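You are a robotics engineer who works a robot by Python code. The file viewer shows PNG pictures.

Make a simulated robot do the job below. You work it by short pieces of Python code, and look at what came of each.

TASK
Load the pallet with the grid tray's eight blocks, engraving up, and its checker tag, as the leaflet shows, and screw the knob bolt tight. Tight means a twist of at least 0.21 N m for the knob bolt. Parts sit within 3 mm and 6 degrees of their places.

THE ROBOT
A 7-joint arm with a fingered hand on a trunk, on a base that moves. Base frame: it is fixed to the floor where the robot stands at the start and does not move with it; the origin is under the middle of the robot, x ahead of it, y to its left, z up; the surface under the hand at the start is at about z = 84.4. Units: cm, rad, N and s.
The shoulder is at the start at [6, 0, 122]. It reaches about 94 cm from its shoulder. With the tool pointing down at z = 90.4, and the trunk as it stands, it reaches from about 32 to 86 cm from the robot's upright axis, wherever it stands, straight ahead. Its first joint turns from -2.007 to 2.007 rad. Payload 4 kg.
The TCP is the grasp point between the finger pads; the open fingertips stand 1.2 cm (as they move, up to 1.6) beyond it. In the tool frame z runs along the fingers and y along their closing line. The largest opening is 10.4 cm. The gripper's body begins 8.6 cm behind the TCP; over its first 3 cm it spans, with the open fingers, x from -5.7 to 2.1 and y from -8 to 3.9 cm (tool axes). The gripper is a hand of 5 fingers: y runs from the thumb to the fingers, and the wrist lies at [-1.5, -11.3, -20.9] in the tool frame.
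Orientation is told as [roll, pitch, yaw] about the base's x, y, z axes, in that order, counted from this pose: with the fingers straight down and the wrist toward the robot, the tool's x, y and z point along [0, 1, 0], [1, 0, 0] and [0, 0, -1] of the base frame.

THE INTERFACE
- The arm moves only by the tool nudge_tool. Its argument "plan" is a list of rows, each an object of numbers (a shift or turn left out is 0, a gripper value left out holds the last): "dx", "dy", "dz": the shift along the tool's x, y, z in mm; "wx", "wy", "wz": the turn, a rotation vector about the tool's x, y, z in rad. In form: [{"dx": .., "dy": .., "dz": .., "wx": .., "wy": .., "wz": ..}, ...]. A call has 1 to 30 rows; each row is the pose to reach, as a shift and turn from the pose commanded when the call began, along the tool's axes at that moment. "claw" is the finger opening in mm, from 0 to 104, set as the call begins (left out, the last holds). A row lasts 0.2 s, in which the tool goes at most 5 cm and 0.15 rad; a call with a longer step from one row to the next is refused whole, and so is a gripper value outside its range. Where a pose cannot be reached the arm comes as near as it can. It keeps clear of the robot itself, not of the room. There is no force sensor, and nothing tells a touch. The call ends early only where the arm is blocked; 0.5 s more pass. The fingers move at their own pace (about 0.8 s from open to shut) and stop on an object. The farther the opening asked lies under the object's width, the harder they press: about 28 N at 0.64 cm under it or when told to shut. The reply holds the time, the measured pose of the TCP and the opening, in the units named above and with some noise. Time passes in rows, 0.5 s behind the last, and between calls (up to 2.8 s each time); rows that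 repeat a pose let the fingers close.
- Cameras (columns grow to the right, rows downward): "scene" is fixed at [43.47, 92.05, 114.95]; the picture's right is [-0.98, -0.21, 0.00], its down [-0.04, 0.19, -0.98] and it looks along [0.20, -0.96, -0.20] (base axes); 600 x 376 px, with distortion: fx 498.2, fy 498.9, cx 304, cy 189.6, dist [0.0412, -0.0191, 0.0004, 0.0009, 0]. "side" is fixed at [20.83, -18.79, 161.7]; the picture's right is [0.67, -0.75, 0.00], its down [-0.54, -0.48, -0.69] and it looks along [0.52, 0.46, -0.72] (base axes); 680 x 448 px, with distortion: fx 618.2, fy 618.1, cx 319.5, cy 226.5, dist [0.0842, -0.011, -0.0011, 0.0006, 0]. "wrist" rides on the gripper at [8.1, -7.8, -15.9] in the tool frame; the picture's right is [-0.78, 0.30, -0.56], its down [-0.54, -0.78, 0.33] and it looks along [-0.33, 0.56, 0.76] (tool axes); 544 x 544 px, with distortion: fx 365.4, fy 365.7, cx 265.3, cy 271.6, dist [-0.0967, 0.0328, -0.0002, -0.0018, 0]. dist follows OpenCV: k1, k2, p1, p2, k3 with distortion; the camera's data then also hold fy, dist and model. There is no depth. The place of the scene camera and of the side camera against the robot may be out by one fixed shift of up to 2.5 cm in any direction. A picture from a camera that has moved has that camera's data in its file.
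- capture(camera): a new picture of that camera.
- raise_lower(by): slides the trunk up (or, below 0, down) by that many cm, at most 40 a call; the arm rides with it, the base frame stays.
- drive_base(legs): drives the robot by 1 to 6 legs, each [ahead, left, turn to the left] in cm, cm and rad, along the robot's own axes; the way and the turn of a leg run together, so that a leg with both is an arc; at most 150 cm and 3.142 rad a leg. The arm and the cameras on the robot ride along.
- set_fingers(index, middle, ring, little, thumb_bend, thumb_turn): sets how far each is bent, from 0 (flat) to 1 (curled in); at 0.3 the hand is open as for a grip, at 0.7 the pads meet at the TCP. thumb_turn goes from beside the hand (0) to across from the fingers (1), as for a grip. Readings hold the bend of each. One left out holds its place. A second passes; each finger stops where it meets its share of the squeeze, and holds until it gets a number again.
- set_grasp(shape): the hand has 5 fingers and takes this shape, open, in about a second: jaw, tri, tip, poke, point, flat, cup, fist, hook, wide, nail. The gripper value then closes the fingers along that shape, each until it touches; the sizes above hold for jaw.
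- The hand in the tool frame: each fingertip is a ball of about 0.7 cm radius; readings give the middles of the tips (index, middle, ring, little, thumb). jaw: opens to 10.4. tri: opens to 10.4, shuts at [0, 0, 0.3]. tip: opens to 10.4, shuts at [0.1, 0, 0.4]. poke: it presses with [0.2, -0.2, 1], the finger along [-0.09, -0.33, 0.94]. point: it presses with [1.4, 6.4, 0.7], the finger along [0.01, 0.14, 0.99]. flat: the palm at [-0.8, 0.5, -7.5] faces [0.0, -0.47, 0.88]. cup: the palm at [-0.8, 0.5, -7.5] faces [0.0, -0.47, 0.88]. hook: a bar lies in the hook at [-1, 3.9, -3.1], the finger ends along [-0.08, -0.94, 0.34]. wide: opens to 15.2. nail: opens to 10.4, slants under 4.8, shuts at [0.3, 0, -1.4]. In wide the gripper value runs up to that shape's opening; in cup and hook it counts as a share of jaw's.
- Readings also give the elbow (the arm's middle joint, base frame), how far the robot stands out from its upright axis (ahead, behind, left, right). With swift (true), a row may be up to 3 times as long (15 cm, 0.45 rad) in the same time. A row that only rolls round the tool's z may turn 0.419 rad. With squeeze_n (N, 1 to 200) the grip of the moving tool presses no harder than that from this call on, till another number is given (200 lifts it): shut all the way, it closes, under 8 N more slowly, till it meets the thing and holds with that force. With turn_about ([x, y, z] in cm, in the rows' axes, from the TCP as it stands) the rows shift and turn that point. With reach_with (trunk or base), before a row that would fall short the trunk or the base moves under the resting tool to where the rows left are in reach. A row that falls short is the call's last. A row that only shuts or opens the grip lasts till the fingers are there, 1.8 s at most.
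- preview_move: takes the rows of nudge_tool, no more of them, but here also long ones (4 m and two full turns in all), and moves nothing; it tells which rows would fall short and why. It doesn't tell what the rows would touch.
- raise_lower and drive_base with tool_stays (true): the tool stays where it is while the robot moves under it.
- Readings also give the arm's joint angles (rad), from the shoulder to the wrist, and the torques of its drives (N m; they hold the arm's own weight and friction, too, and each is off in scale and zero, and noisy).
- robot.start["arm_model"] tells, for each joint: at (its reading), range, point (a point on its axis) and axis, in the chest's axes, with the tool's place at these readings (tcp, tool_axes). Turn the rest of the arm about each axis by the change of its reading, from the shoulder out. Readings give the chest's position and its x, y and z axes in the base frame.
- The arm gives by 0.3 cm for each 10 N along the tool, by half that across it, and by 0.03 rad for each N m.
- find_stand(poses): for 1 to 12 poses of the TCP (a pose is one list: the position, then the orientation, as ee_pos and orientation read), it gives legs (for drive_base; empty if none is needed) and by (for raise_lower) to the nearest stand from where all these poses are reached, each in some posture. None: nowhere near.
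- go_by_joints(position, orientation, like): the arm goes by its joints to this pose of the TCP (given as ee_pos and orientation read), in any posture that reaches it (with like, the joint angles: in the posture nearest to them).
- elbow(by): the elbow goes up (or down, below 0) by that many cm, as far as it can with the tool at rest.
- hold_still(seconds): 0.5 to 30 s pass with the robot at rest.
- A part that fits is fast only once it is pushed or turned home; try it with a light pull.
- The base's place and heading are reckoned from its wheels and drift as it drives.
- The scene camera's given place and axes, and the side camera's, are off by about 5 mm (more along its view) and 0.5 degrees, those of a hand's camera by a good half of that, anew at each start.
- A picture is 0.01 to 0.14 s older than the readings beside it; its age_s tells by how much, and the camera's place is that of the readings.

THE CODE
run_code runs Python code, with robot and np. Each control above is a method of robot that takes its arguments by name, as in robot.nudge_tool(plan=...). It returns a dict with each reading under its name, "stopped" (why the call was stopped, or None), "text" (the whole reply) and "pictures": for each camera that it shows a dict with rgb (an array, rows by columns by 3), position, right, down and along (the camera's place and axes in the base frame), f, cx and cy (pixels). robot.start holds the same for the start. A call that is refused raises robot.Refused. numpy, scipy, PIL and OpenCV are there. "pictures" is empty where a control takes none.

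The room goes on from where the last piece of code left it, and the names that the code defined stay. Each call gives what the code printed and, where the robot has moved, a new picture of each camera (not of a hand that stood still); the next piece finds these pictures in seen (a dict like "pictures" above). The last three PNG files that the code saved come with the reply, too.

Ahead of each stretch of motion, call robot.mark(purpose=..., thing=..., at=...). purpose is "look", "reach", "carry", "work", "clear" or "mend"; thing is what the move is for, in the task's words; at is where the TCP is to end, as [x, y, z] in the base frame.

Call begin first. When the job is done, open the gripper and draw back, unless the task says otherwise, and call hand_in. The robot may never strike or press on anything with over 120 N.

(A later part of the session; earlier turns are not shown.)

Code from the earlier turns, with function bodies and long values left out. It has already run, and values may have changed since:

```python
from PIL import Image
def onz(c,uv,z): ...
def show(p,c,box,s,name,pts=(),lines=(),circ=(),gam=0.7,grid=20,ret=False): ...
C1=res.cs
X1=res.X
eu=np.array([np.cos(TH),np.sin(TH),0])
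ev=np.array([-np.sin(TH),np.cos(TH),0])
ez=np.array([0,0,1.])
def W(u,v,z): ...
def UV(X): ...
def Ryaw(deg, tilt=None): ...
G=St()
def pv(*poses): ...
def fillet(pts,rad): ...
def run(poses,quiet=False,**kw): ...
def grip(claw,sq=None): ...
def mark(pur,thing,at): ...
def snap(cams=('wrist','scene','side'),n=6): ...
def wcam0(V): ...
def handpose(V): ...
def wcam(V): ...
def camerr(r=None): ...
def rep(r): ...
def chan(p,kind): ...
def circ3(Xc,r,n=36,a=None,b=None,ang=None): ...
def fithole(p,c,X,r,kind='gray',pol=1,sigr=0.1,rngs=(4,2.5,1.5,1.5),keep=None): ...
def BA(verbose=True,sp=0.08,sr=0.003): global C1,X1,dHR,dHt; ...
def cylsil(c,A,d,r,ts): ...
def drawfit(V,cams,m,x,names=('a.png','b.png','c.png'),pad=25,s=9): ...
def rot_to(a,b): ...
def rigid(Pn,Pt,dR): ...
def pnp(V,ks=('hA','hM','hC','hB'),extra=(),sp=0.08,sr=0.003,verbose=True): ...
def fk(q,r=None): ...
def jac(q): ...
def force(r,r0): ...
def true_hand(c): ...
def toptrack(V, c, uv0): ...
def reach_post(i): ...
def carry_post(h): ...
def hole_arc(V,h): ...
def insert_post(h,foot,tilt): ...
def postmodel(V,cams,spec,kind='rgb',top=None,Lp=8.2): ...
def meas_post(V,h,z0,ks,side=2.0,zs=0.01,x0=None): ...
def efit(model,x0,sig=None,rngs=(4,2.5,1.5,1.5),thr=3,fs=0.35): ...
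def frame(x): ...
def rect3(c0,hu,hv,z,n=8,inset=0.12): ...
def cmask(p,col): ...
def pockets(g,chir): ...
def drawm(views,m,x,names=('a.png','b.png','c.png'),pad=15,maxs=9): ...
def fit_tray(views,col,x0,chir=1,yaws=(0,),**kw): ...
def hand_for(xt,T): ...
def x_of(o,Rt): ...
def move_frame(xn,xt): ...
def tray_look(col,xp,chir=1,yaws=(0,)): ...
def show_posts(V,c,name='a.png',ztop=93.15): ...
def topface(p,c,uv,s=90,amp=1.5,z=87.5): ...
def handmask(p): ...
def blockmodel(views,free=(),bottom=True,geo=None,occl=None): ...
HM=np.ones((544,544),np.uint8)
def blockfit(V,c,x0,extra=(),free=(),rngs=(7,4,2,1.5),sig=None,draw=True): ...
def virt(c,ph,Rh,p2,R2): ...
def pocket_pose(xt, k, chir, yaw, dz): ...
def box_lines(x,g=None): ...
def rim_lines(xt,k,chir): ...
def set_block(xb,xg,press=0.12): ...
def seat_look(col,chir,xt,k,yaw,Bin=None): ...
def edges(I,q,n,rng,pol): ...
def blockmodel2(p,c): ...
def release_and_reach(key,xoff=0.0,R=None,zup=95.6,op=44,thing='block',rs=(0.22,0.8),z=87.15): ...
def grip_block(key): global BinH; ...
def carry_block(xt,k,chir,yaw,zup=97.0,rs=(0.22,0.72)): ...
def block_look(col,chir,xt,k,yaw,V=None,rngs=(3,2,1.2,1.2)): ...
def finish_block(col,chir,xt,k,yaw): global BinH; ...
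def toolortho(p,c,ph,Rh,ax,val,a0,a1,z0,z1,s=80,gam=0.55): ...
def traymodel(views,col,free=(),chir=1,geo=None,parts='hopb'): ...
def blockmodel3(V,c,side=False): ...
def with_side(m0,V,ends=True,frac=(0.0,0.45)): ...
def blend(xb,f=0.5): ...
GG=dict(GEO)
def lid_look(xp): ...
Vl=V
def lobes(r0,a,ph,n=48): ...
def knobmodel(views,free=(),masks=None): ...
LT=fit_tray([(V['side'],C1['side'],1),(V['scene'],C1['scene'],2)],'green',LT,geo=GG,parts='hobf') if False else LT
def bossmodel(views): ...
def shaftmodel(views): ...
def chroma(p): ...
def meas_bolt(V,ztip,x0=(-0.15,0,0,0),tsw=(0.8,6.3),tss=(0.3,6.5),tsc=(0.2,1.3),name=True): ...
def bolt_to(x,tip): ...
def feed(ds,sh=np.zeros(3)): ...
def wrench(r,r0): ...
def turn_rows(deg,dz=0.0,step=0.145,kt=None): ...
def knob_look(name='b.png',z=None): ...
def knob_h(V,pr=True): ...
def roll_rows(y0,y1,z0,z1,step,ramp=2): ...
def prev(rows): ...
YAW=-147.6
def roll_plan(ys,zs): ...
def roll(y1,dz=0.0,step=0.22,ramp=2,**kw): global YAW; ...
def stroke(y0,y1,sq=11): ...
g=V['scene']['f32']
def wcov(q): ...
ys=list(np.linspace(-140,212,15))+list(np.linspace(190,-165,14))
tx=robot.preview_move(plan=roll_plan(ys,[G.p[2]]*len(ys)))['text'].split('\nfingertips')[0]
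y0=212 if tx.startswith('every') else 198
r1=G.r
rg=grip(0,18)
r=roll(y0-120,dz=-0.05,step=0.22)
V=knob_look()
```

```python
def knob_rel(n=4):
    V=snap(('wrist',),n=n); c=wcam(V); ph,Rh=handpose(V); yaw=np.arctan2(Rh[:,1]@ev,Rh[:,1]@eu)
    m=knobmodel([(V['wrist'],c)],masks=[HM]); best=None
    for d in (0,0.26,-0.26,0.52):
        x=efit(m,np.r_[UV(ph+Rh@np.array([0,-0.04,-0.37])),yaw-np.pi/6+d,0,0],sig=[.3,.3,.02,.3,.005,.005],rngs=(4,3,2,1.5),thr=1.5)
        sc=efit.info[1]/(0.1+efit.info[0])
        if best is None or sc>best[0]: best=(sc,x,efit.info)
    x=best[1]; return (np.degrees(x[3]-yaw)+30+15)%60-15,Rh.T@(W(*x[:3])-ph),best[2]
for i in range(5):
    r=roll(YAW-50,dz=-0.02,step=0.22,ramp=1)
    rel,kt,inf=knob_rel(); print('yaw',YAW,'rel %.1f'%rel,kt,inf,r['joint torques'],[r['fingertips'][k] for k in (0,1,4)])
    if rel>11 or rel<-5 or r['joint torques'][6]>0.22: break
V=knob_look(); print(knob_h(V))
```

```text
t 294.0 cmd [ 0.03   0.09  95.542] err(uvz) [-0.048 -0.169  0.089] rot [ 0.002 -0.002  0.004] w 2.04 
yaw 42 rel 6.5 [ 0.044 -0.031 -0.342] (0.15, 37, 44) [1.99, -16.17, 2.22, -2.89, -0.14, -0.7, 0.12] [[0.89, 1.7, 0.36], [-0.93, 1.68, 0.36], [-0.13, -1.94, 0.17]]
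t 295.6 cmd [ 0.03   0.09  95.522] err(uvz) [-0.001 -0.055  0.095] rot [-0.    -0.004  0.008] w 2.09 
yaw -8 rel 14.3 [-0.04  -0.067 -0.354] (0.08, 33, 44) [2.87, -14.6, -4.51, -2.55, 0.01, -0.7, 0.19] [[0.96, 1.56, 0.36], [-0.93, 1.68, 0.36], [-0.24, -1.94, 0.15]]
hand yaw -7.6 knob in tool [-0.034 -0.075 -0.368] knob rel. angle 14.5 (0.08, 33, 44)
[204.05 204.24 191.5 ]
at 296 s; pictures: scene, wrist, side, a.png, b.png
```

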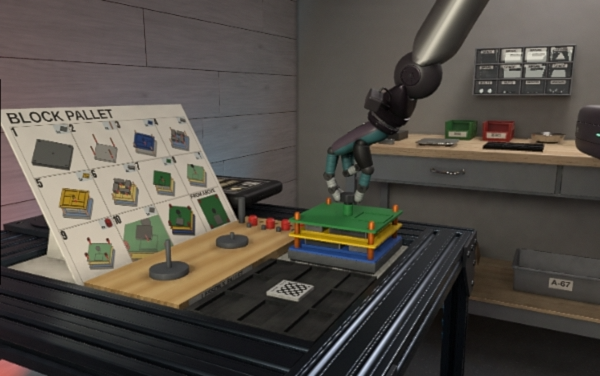

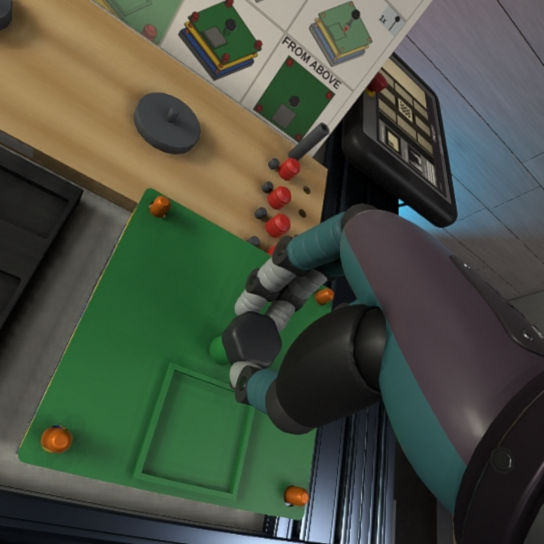

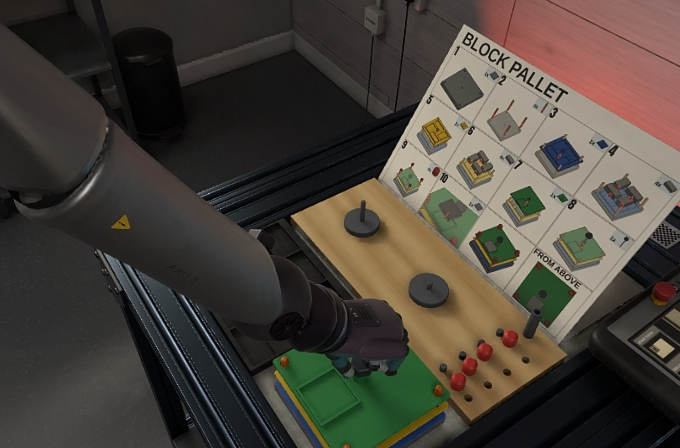

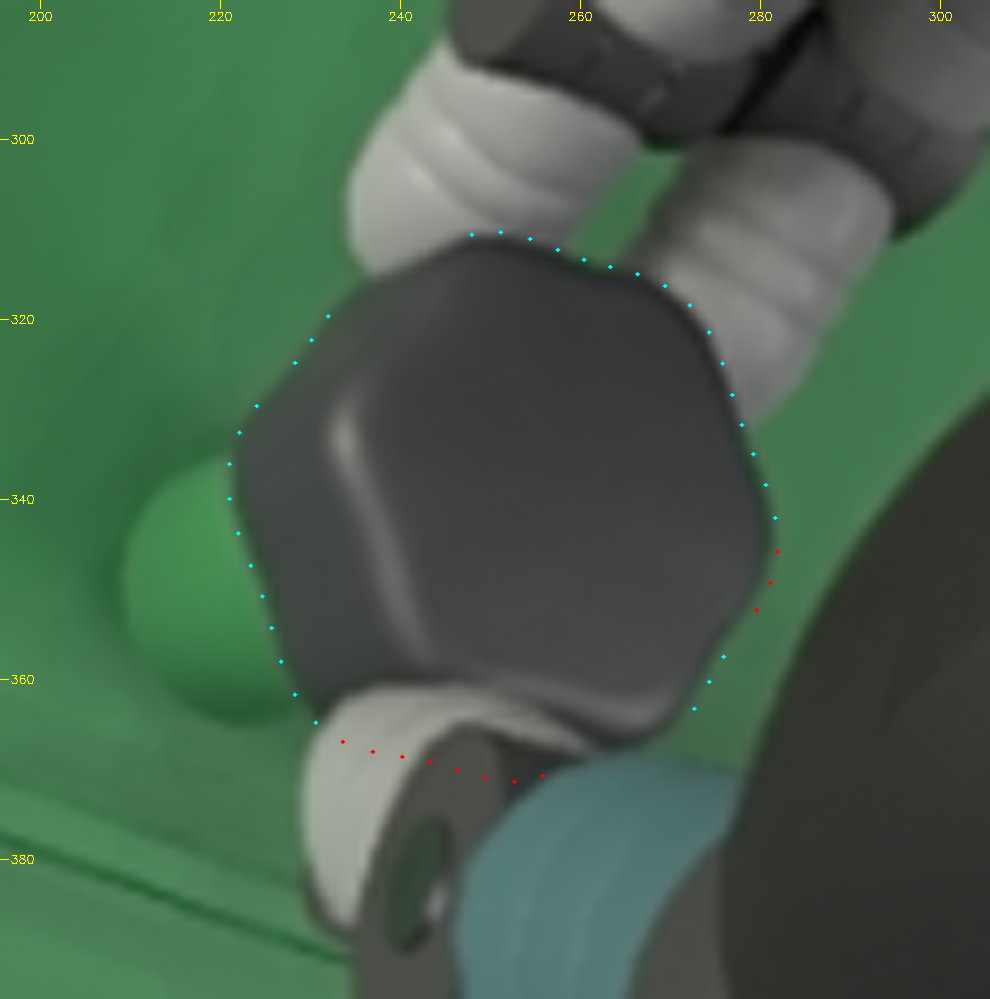

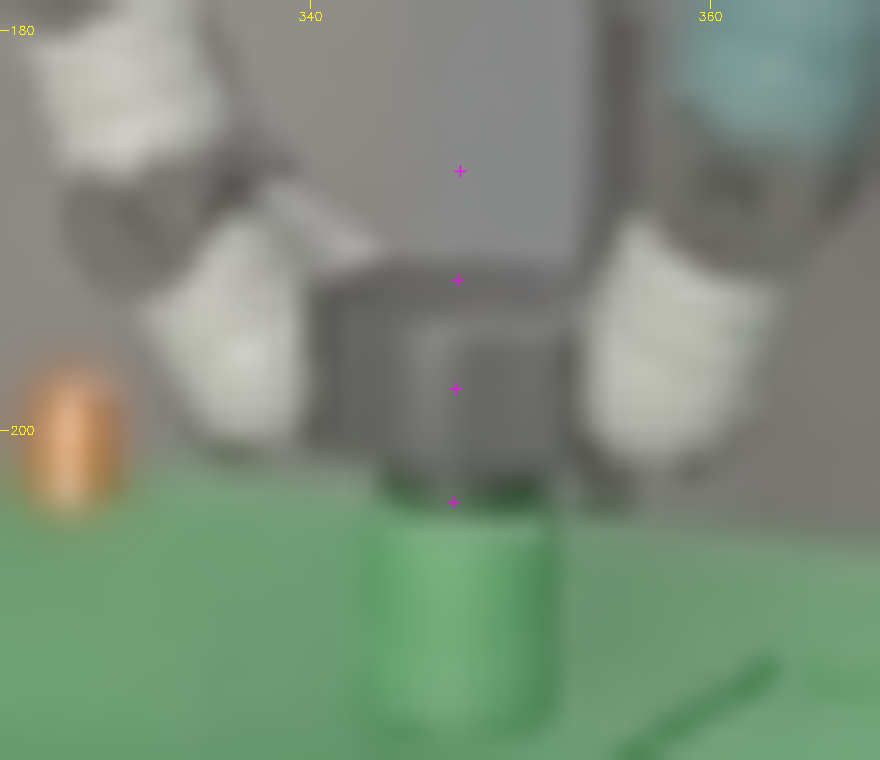

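```python
rs_=[G.r]
for i in range(2):
    r=roll(YAW-15,dz=0,step=0.15,ramp=1,squeeze_n=25); rs_.append(r)
    rel,kt,inf=knob_rel(); print('yaw',YAW,'rel %.1f'%rel,'knob abs %.1f'%(YAW+rel),kt,inf,r['joint torques'],[r['fingertips'][k] for k in (0,1,4)])
    if r['joint torques'][6]>0.42: break
V=knob_look(); print(knob_h(V))
xl=fit_tray([(V['side'],C1['side'],1),(V['scene'],C1['scene'],2)],'green',LT,geo=GG,parts='of'); V=knob_look()
```

```text
t 296.8 cmd [ 0.03   0.09  95.522] err(uvz) [-0.097  0.002  0.095] rot [-0.002 -0.     0.012] w 1.99 
yaw -23 rel 18.3 knob abs -4.7 [-0.046 -0.044 -0.354] (0.09, 31, 42) [2.01, -15.19, -5.99, -2.44, -0.01, -0.68, 0.31] [[0.96, 1.56, 0.36], [-1.03, 1.7, 0.29], [-0.3, -1.8, 0.24]]
t 298.0 cmd [ 0.03   0.09  95.522] err(uvz) [-0.077 -0.063  0.144] rot [-0.    -0.002  0.008] w 2.02 
yaw -38 rel 17.3 knob abs -20.7 [-0.051 -0.049 -0.354] (0.13, 32, 44) [1.93, -15.38, -7.07, -0.97, -0.37, -0.31, 0.35] [[0.96, 1.56, 0.36], [-0.96, 1.59, 0.32], [-0.25, -1.7, 0.24]]
hand yaw -37.6 knob in tool [-0.046 -0.057 -0.368] knob rel. angle 17.3 (0.13, 32, 44)
[204.08 204.24 191.57]
tray [-0.031  0.02  91.958 -0.017 -0.003  0.002] (0.2, 130, 176)
hand yaw -37.6 knob in tool [-0.046 -0.057 -0.368] knob rel. angle 17.2 (0.13, 32, 44)
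at 298 s; pictures: scene, wrist, side, a.png, b.png
```

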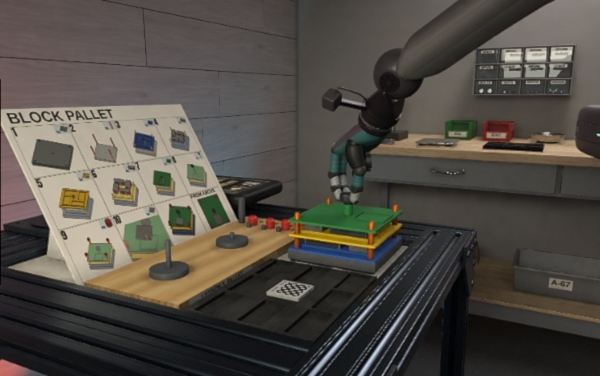

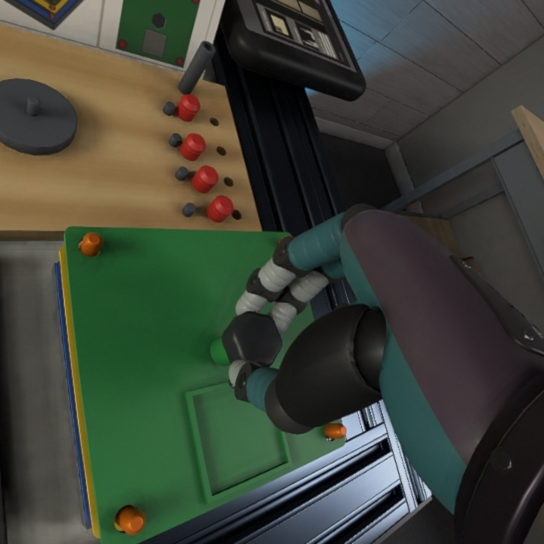

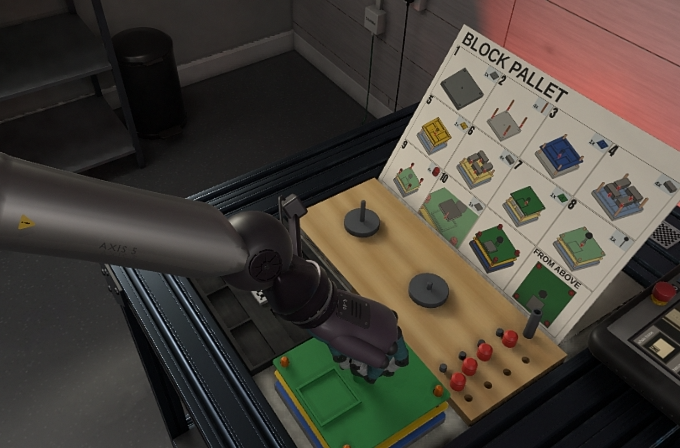

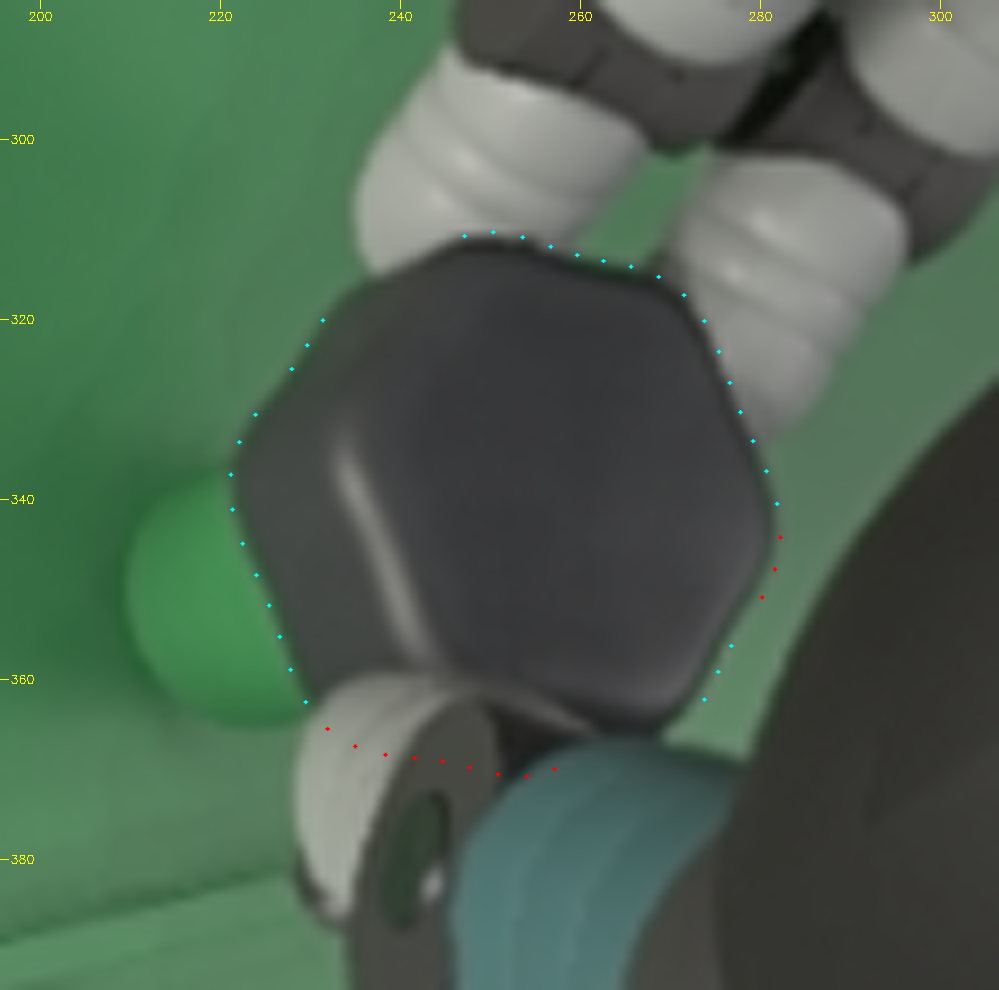

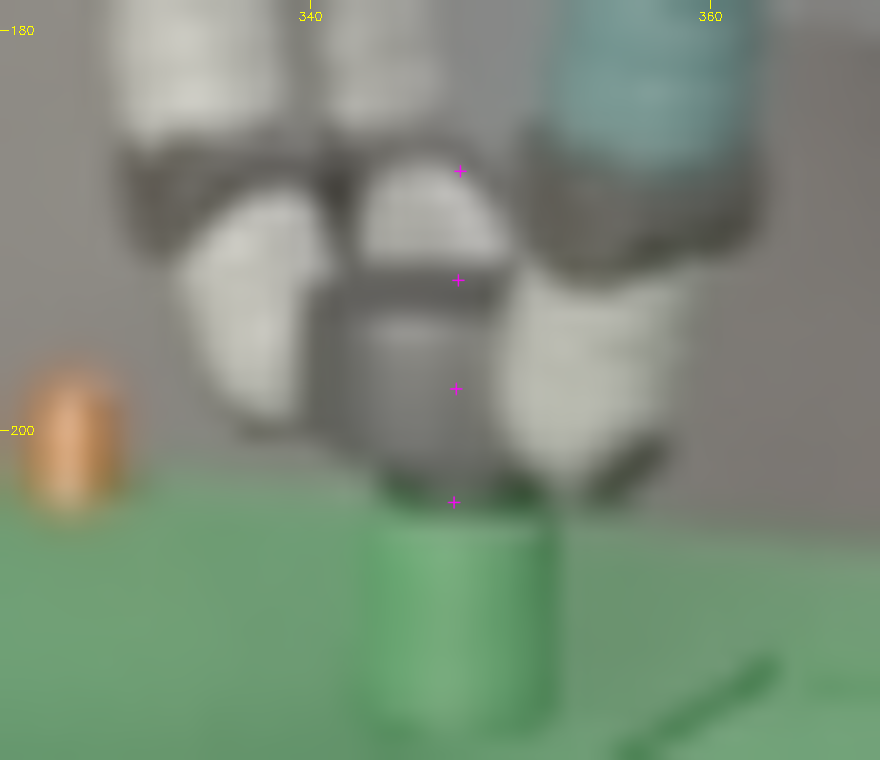

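```python
r=roll(YAW-20,dz=0,step=0.15,ramp=1); rs_.append(r)
rel,kt,inf=knob_rel(); print('yaw',YAW,'rel %.1f'%rel,'knob abs %.1f'%(YAW+rel),kt,inf,r['joint torques'],[r['fingertips'][k] for k in (0,1,4)])
V=snap(n=10)
xl=fit_tray([(V['side'],C1['side'],1),(V['scene'],C1['scene'],2)],'green',LT,geo=GG,parts='of')
a=show(Vl['scene'],C1['scene'],(280,195,415,285),6,None,ret=True,gam=0.6); b=show(V['scene'],C1['scene'],(280,195,415,285),6,None,ret=True,gam=0.6)
d=np.clip(128+3*(a.astype(int)-b),0,255).astype(np.uint8); Image.fromarray(np.vstack([b,d])).save('b.png')
V=knob_look('c.png')
```

```text
t 299.2 cmd [ 0.03   0.09  95.522] err(uvz) [-0.052 -0.168  0.126] rot [-0.005 -0.004  0.017] w 2.05 
yaw -58 rel 21.0 knob abs -37.0 [-0.032 -0.054 -0.361] (0.12, 31, 44) [2.8, -16.1, -7.73, -0.26, -0.58, -0.09, 0.43] [[0.86, 1.61, 0.45], [-0.96, 1.59, 0.32], [-0.25, -1.7, 0.24]]
tray [-0.017  0.018 91.955 -0.017 -0.002  0.001] (0.21, 136, 176)
hand yaw -57.1 knob in tool [-0.026 -0.061 -0.375] knob rel. angle 20.9 (0.14, 31, 44)
at 299 s; pictures: scene, wrist, side, b.png, a.png, c.png
```

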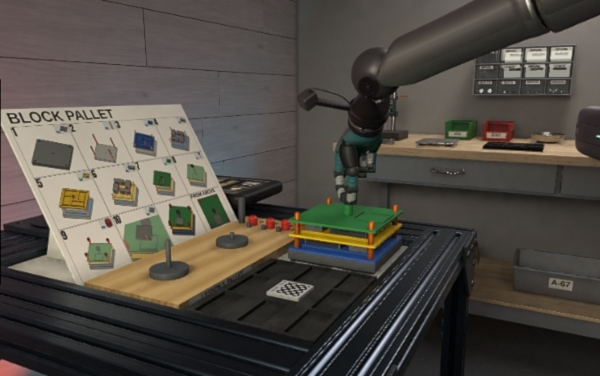

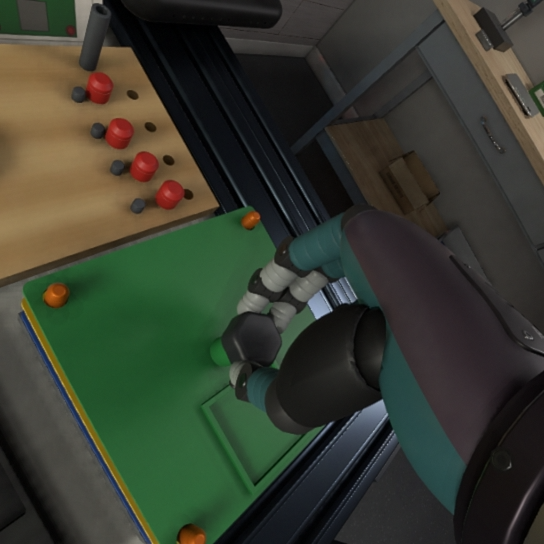

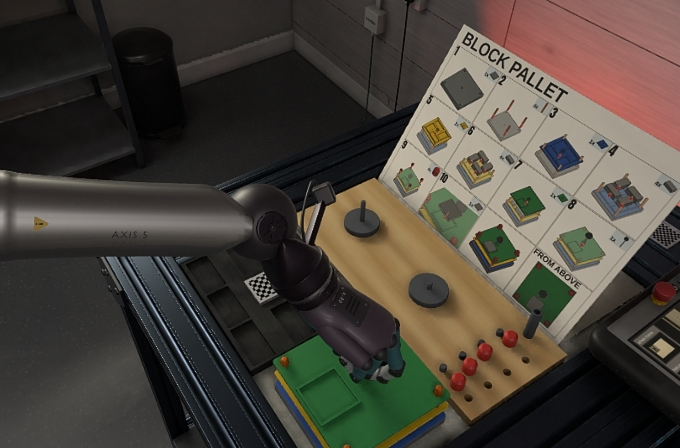

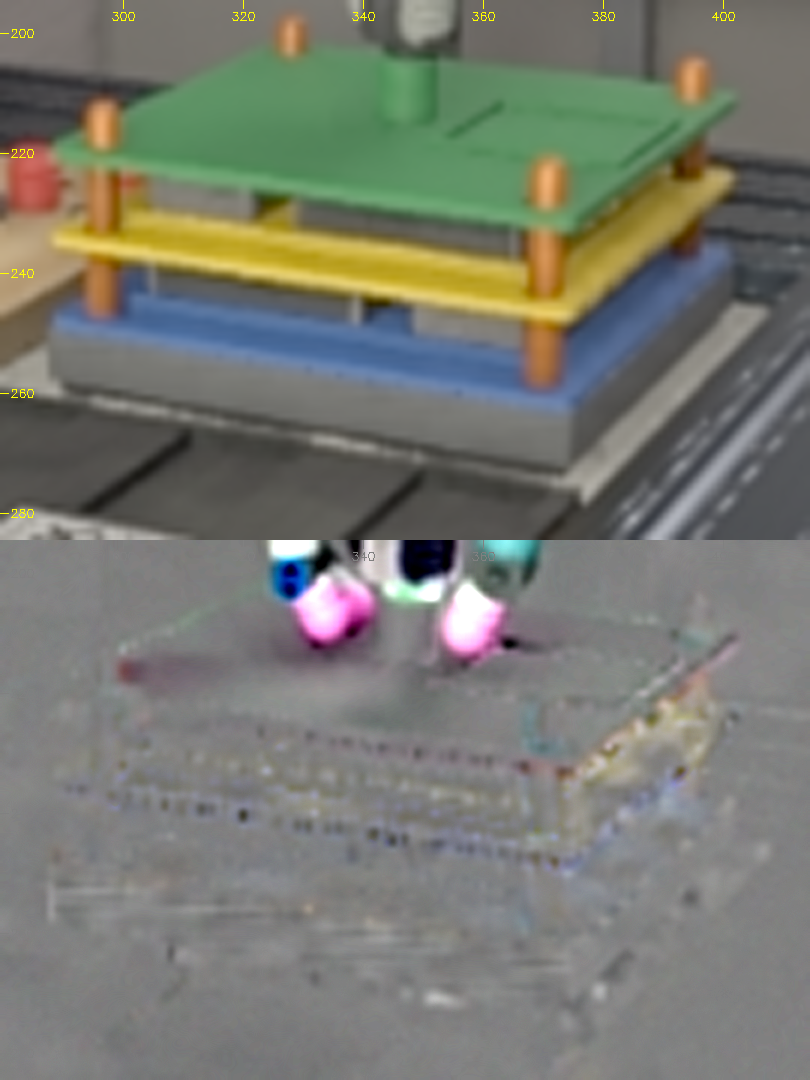

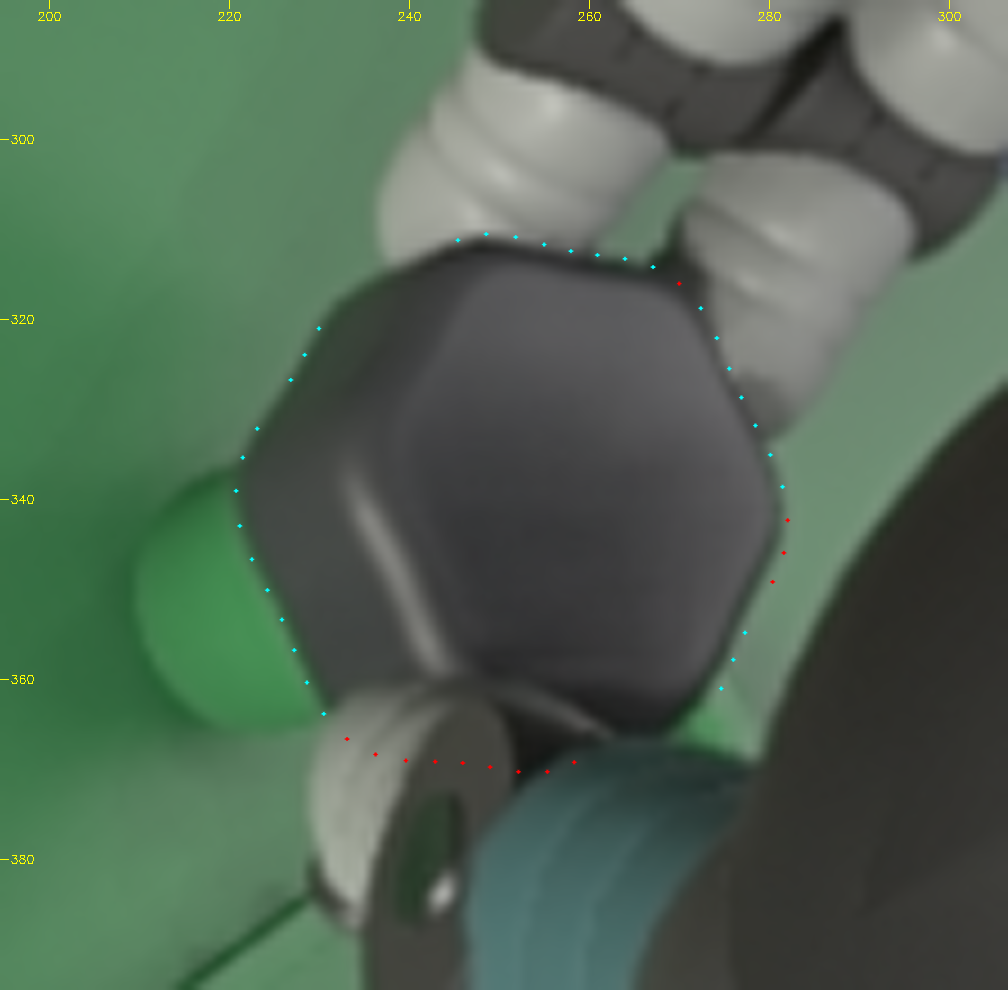

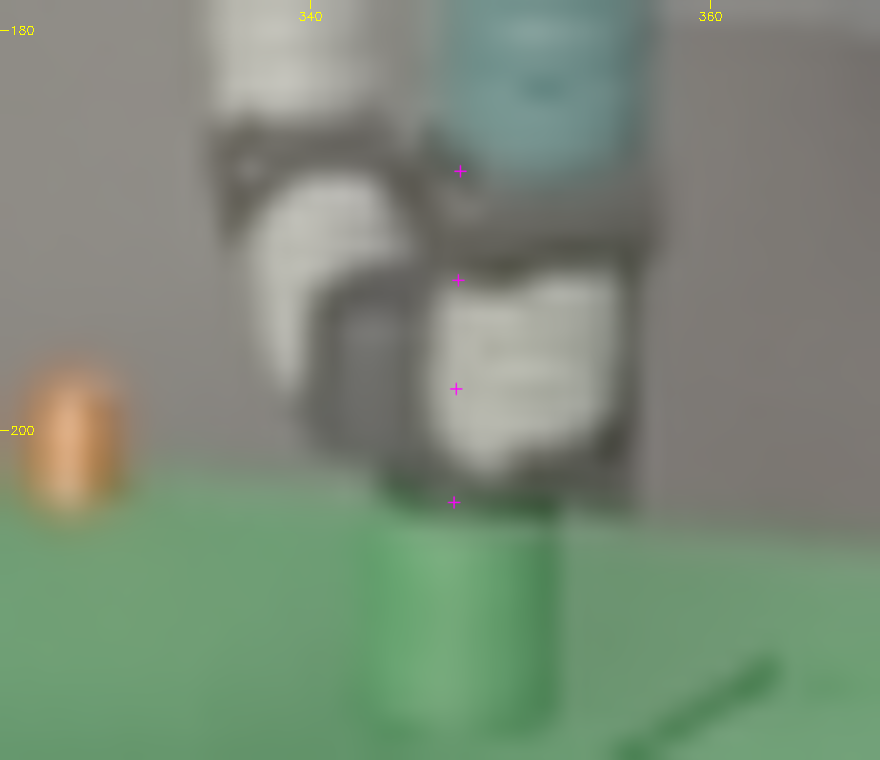

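```python
r1=G.r
mark('clear','knob bolt',G.p+[0,0,3])
r=grip(46); print('wrench before release',wrench(r1,r),r1['joint torques'],r['joint torques'])
rel,kt,inf=knob_rel(); print('knob abs %.1f'%(YAW+rel))
V=snap(n=12); c=wcam(V); Vc=V
xlw=fit_tray([(V['wrist'],c,0)],'green',[-0.02,0.02,91.96,-0.017,0,0],geo=GG,parts='of')
CAP={k:UV(X1[k]) if np.linalg.norm(X1[k])>95 else np.array(X1[k]) for k in ('c0','c1','c2','c3')}; print(CAP)
pts=[W(*CAP[k]) for k in CAP]
show(V['wrist'],c,(60,55,210,225),7,'a.png',pts=pts,gam=0.6)
show(V['side'],C1['side'],(435,305,555,410),9,'b.png',pts=pts,gam=0.6)
show(V['scene'],C1['scene'],(232,200,312,240),15,'c.png',pts=pts,gam=0.6)
```

```text
t 300.8 cmd [ 0.03   0.09  95.522] err(uvz) [-0.121 -0.179  0.159] rot [-0.001 -0.002  0.005] w 4.68 
wrench before release [ 1.948 -0.476 -2.556 -0.116  0.287 -0.599] [2.8, -16.1, -7.73, -0.26, -0.58, -0.09, 0.43] [1.77, -17.28, -8.1, -0.3, -0.75, -0.36, 0.09]
knob abs -35.1
tray [ 0.282  0.217 92.563 -0.044  0.05  -0.075] (0.12, 36, 104)
{'c0': array([12.431, -5.388, 88.14 ]), 'c1': array([15.279, -4.504, 88.14 ]), 'c2': array([18.548, -4.008, 88.141]), 'c3': array([23.048, -4.332, 88.145])}
at 301 s; pictures: scene, wrist, side, a.png, b.png, c.png
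```

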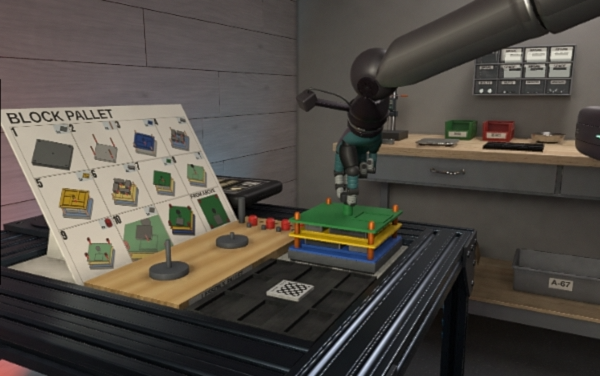

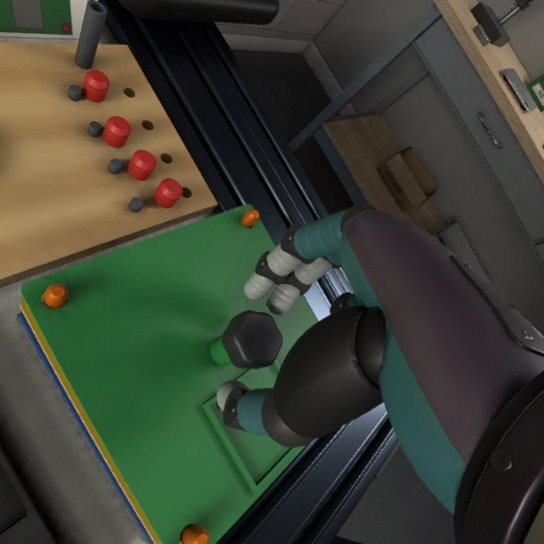

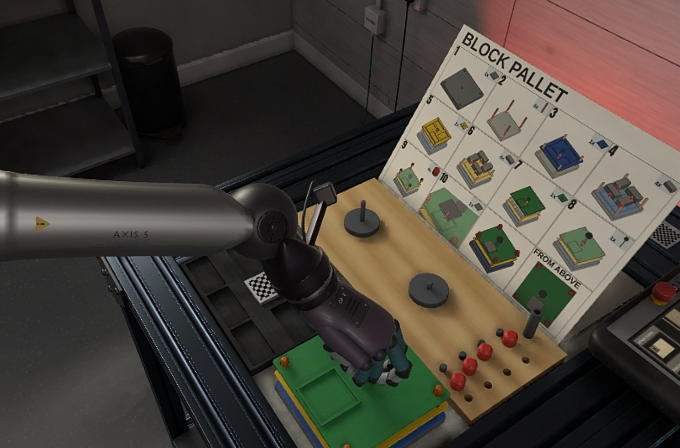

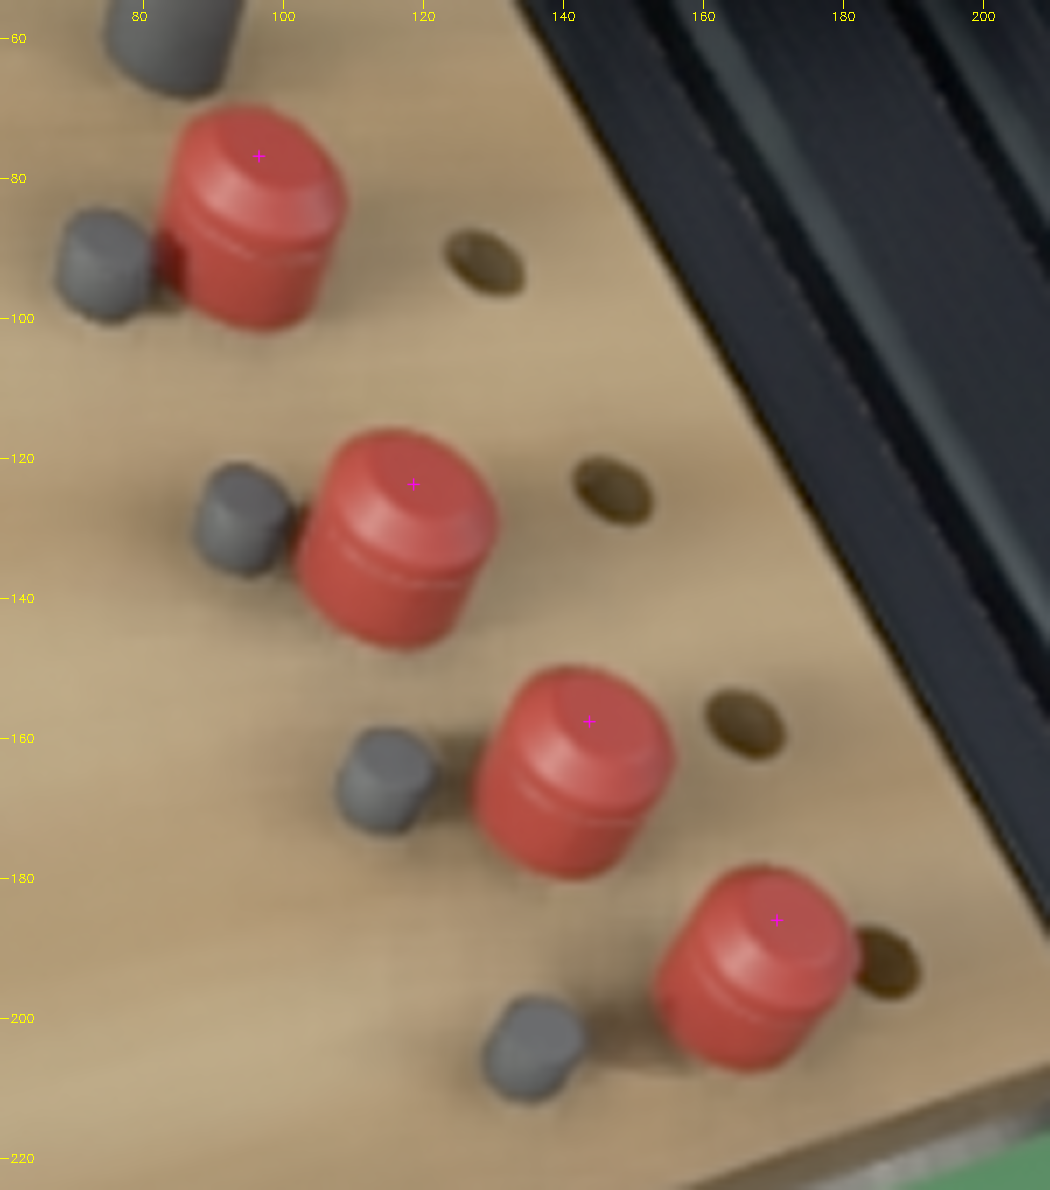

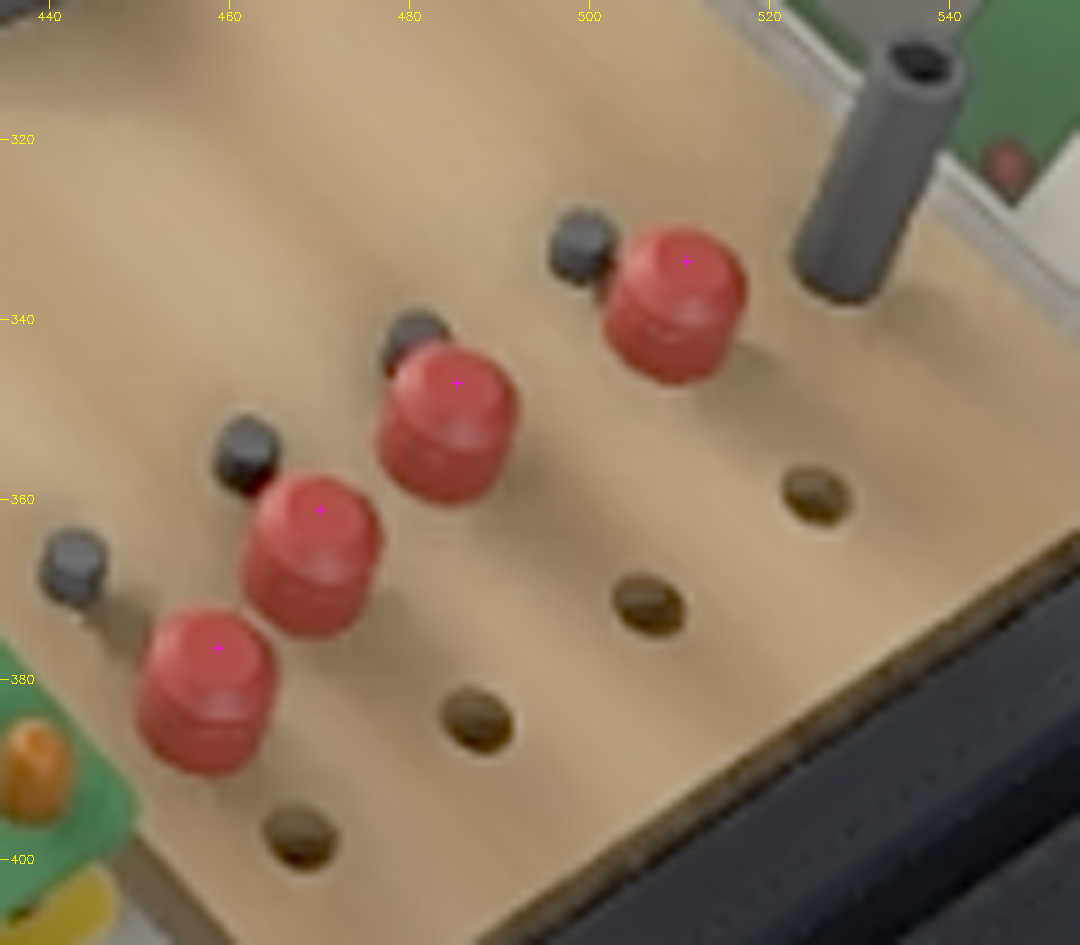

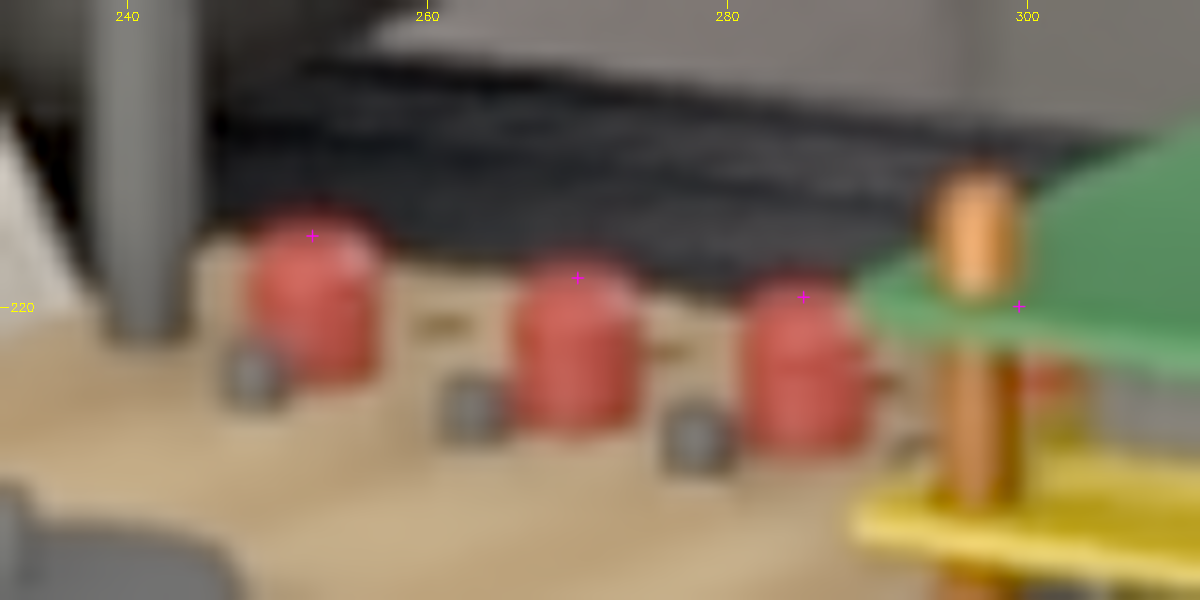

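```python
CG=dict(r=0.88,h1=1.72,rt=0.6,h=2.03)
def cap_sil(c,o,a,g,which=None,n=28):
    v=o+a*1.0-c['C']; v/=np.linalg.norm(v); s=np.cross(a,v); s/=np.linalg.norm(s); up=np.cross(v,s)
    if up@a<0: up=-up
    P=[];T=[];N=[]; wh=[]
    for i,t in enumerate((np.arange(n)+0.5)*2*np.pi/n):
        nn=np.cos(t)*s+np.sin(t)*up; rad=nn-(nn@a)*a; rad/=np.linalg.norm(rad)
        cand=[o+a*z+r_*rad for z,r_ in ((0,g['r']),(g['h1'],g['r']),(g['h'],g['rt']))]
        k=int(np.argmax([nn@p for p in cand])) if which is None else which[i]; wh.append(k)
        P.append(cand[k]); T.append(np.cross(v,nn)); N.append(nn)
    for z in (0.3,0.6,0.9,1.35):
        for sg in (1,-1): P.append(o+a*z+sg*g['r']*s); T.append(a); N.append(sg*s)
    return np.array(P),np.array(T),np.array(N),wh
def redmask(p):
    im=p['f32']; return (im[...,0]>1.9*im[...,1])&(im[...,0]>1.9*im[...,2])&(im[...,0]>25)&(im[...,1]<1.45*im[...,2]+4)
def redness(p):
    im=p['f32']; return np.repeat((im[...,0]-1.4*im[...,1])[...,None],3,2)
def capmodel(views,free=(),chrom=True):
    pre=[(redness(p) if chrom else p['f32'],c,redmask(p),M) for p,c,M in views]; wh={}
    def m(x):
        g=dict(CG); g.update(zip(free,x[5:])); o=W(*x[:3]); a=ez+x[3]*eu+x[4]*ev; a/=np.linalg.norm(a); out=[]
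        for i,(I,c,RM,M) in enumerate(pre):
            P,T,N,w=cap_sil(c,o,a,g,wh.get(i)); wh[i]=w
            out.append((I,c,P,T,N,0,RM if M is None else M,-2.0 if M is None else 1.5))
        return out
    return m
c=wcam(Vc); CAPX={}
for k in CAP:
    m=capmodel([(Vc['side'],C1['side'],None),(Vc['scene'],C1['scene'],None)] if k!='c0' else [(Vc['side'],C1['side'],None)],free=('r','h','h1'))
    x=efit(m,[*CAP[k][:2],86.1,0,0,0.88,2.03,1.72],sig=[.3,.3,.1 if k!='c0' else .01,.002,.002,.1,.1,.1],rngs=(3,2,1.5),thr=1.0); print(k,'fixed',x,efit.info); CAPX[k]=x
    m=capmodel([(Vc['wrist'],c,None)],free=('r','h','h1'))
    x=efit(m,[*CAP[k][:2],86.1,0,0,0.88,2.03,1.72],sig=[.3,.3,.01,.002,.002,.1,.1,.1],rngs=(4,3,2,1.5),thr=1.0); print(k,'wrist',x,efit.info)
drawm([(Vc['wrist'],c,0)],m,x,maxs=14)
for k,yws in (('c0',(70,90)),('c1',(-70,-90)),('c2',(-70,-90)),('c3',(-60,-70,-80))):
    for yw in yws: print(k,yw,pv((W(6,0,100),Ryaw(yw/2)),(W(*CAP[k][:2],97),Ryaw(yw)),(W(*CAP[k][:2],87.7),Ryaw(yw))))
```

```text
c0 fixed [12.448 -5.402 86.1   -0.     0.     0.93   2.03   1.544] (0.09, 35, 36)
c0 wrist [12.435 -5.617 86.1   -0.     0.     0.922  2.03   1.592] (0.08, 36, 36)
c1 fixed [15.294 -4.597 86.144 -0.     0.     0.902  1.871  1.619] (0.1, 63, 72)
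c1 wrist [15.346 -4.768 86.1   -0.    -0.     0.932  2.03   1.584] (0.07, 36, 36)
c2 fixed [18.603 -4.05  86.165 -0.     0.     0.913  1.897  1.587] (0.12, 66, 72)
c2 wrist [18.688 -4.224 86.1   -0.    -0.     0.938  2.03   1.582] (0.07, 36, 36)
c3 fixed [23.076 -4.405 86.178 -0.     0.     0.905  1.885  1.624] (0.11, 60, 72)
c3 wrist [23.213 -4.58  86.1   -0.    -0.     0.939  1.961  1.56 ] (0.06, 36, 36)
c0 70 every row is in reach
c0 90 every row is in reach
c1 -70 every row is in reach
c1 -90 every row is in reach
c2 -70 every row is in reach
c2 -90 every row is in reach
c3 -60 every row is in reach
c3 -70 every row is in reach
c3 -80 every row is in reach
at 301 s; pictures: scene, wrist, side, a.png
```

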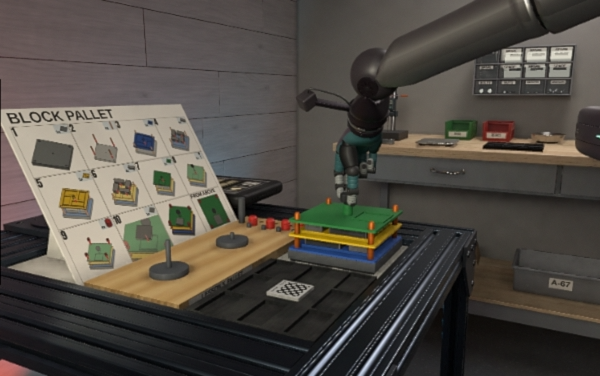

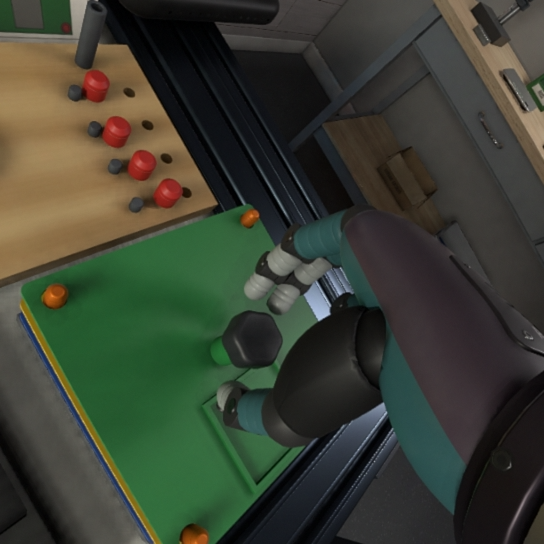

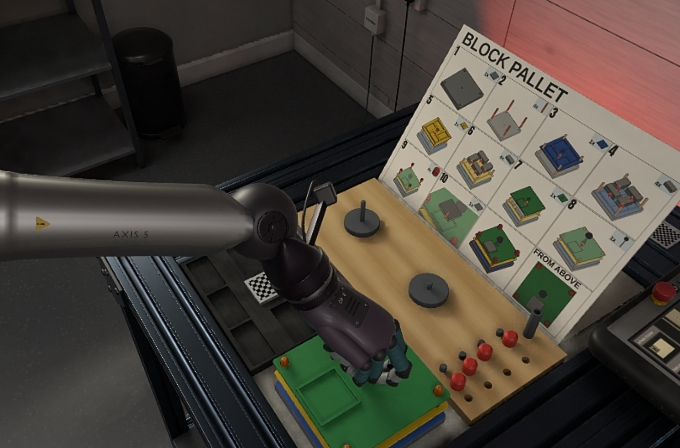

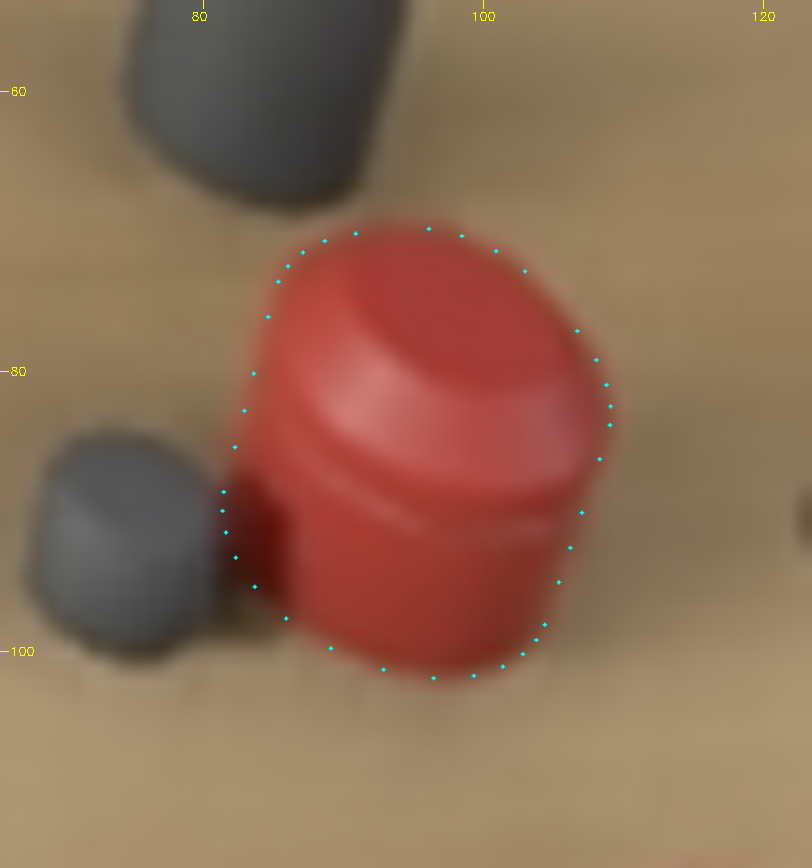

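```python
CG.update(r=0.92,h1=1.58,h=1.96,rt=0.6)
ST=[]
for qs,qw in (((443.2,366),(137,202.5)),((462.3,353.5),(115.8,164)),((481.3,341.7),(94.3,125.5)),((499.5,330.5),(74.3,89))):
    a=UV(onz(C1['side'],np.array(qs),86.85)); b=UV(onz(c,np.array(qw),86.85)); ST.append(a); print(a,b)
for yw in (-90,-100,-110,-120): print(yw,pv((W(6,0,100),Ryaw(yw/2)),(W(23.08,-4.4,97),Ryaw(yw)),(W(23.08,-4.4,87.7),Ryaw(yw))))
X=W(*ST[3]); show(Vc['scene'],C1['scene'],(232,205,292,240),18,'a.png',pts=[W(*s) for s in ST],gam=0.6)
```

```text
[12.461 -2.616 86.85 ] [12.394 -2.788 86.85 ]
[15.975 -2.573 86.85 ] [15.924 -2.797 86.85 ]
[19.508 -2.6   86.85 ] [19.558 -2.771 86.85 ]
[22.978 -2.633 86.85 ] [23.098 -2.771 86.85 ]
-90 would fall short: row 2, 3 (row 2: joint 4 at its end (1 is at the shoulder); short by 0.6 cm and 0.017 rad; no clear posture reaches the last pose from here; it does with the base 10.0 cm ahead and 0.0 to the left; it does with the tool turned by [0.262, -0.454, 0.0] rad about the base axes; with reach_with the robot looks for a place from which the rows are in reach)
-100 would fall short: row 2, 3 (row 2: joint 4 at its end (1 is at the shoulder); short by 2.0 cm and 0.105 rad; no clear posture reaches the last pose from here; it does with the base 10.0 cm ahead and 0.0 to the left; it does with the tool turned by [0.192, -0.489, 0.0] rad about the base axes; with reach_with the robot looks for a place from which the rows are in reach)
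-110 would fall short: row 2, 3 (row 2: joint 4 at its end (1 is at the shoulder); short by 3.3 cm and 0.175 rad; no clear posture reaches the last pose from here; it does with the base 10.0 cm ahead and 0.0 to the left and the trunk moved by -15.0; it does with the tool turned by [0.105, -0.506, 0.0] rad about the base axes; with reach_with the robot looks for a place from which the rows are in reach)
-120 would fall short: row 2, 3 (row 2: joint 4 at its end (1 is at the shoulder); short by 4.4 cm and 0.262 rad; no clear posture reaches the last pose from here; it does with the base 20.0 cm ahead and 0.0 to the left; with reach_with the robot looks for a place from which the rows are in reach)
at 301 s; pictures: scene, wrist, side, a.png
```

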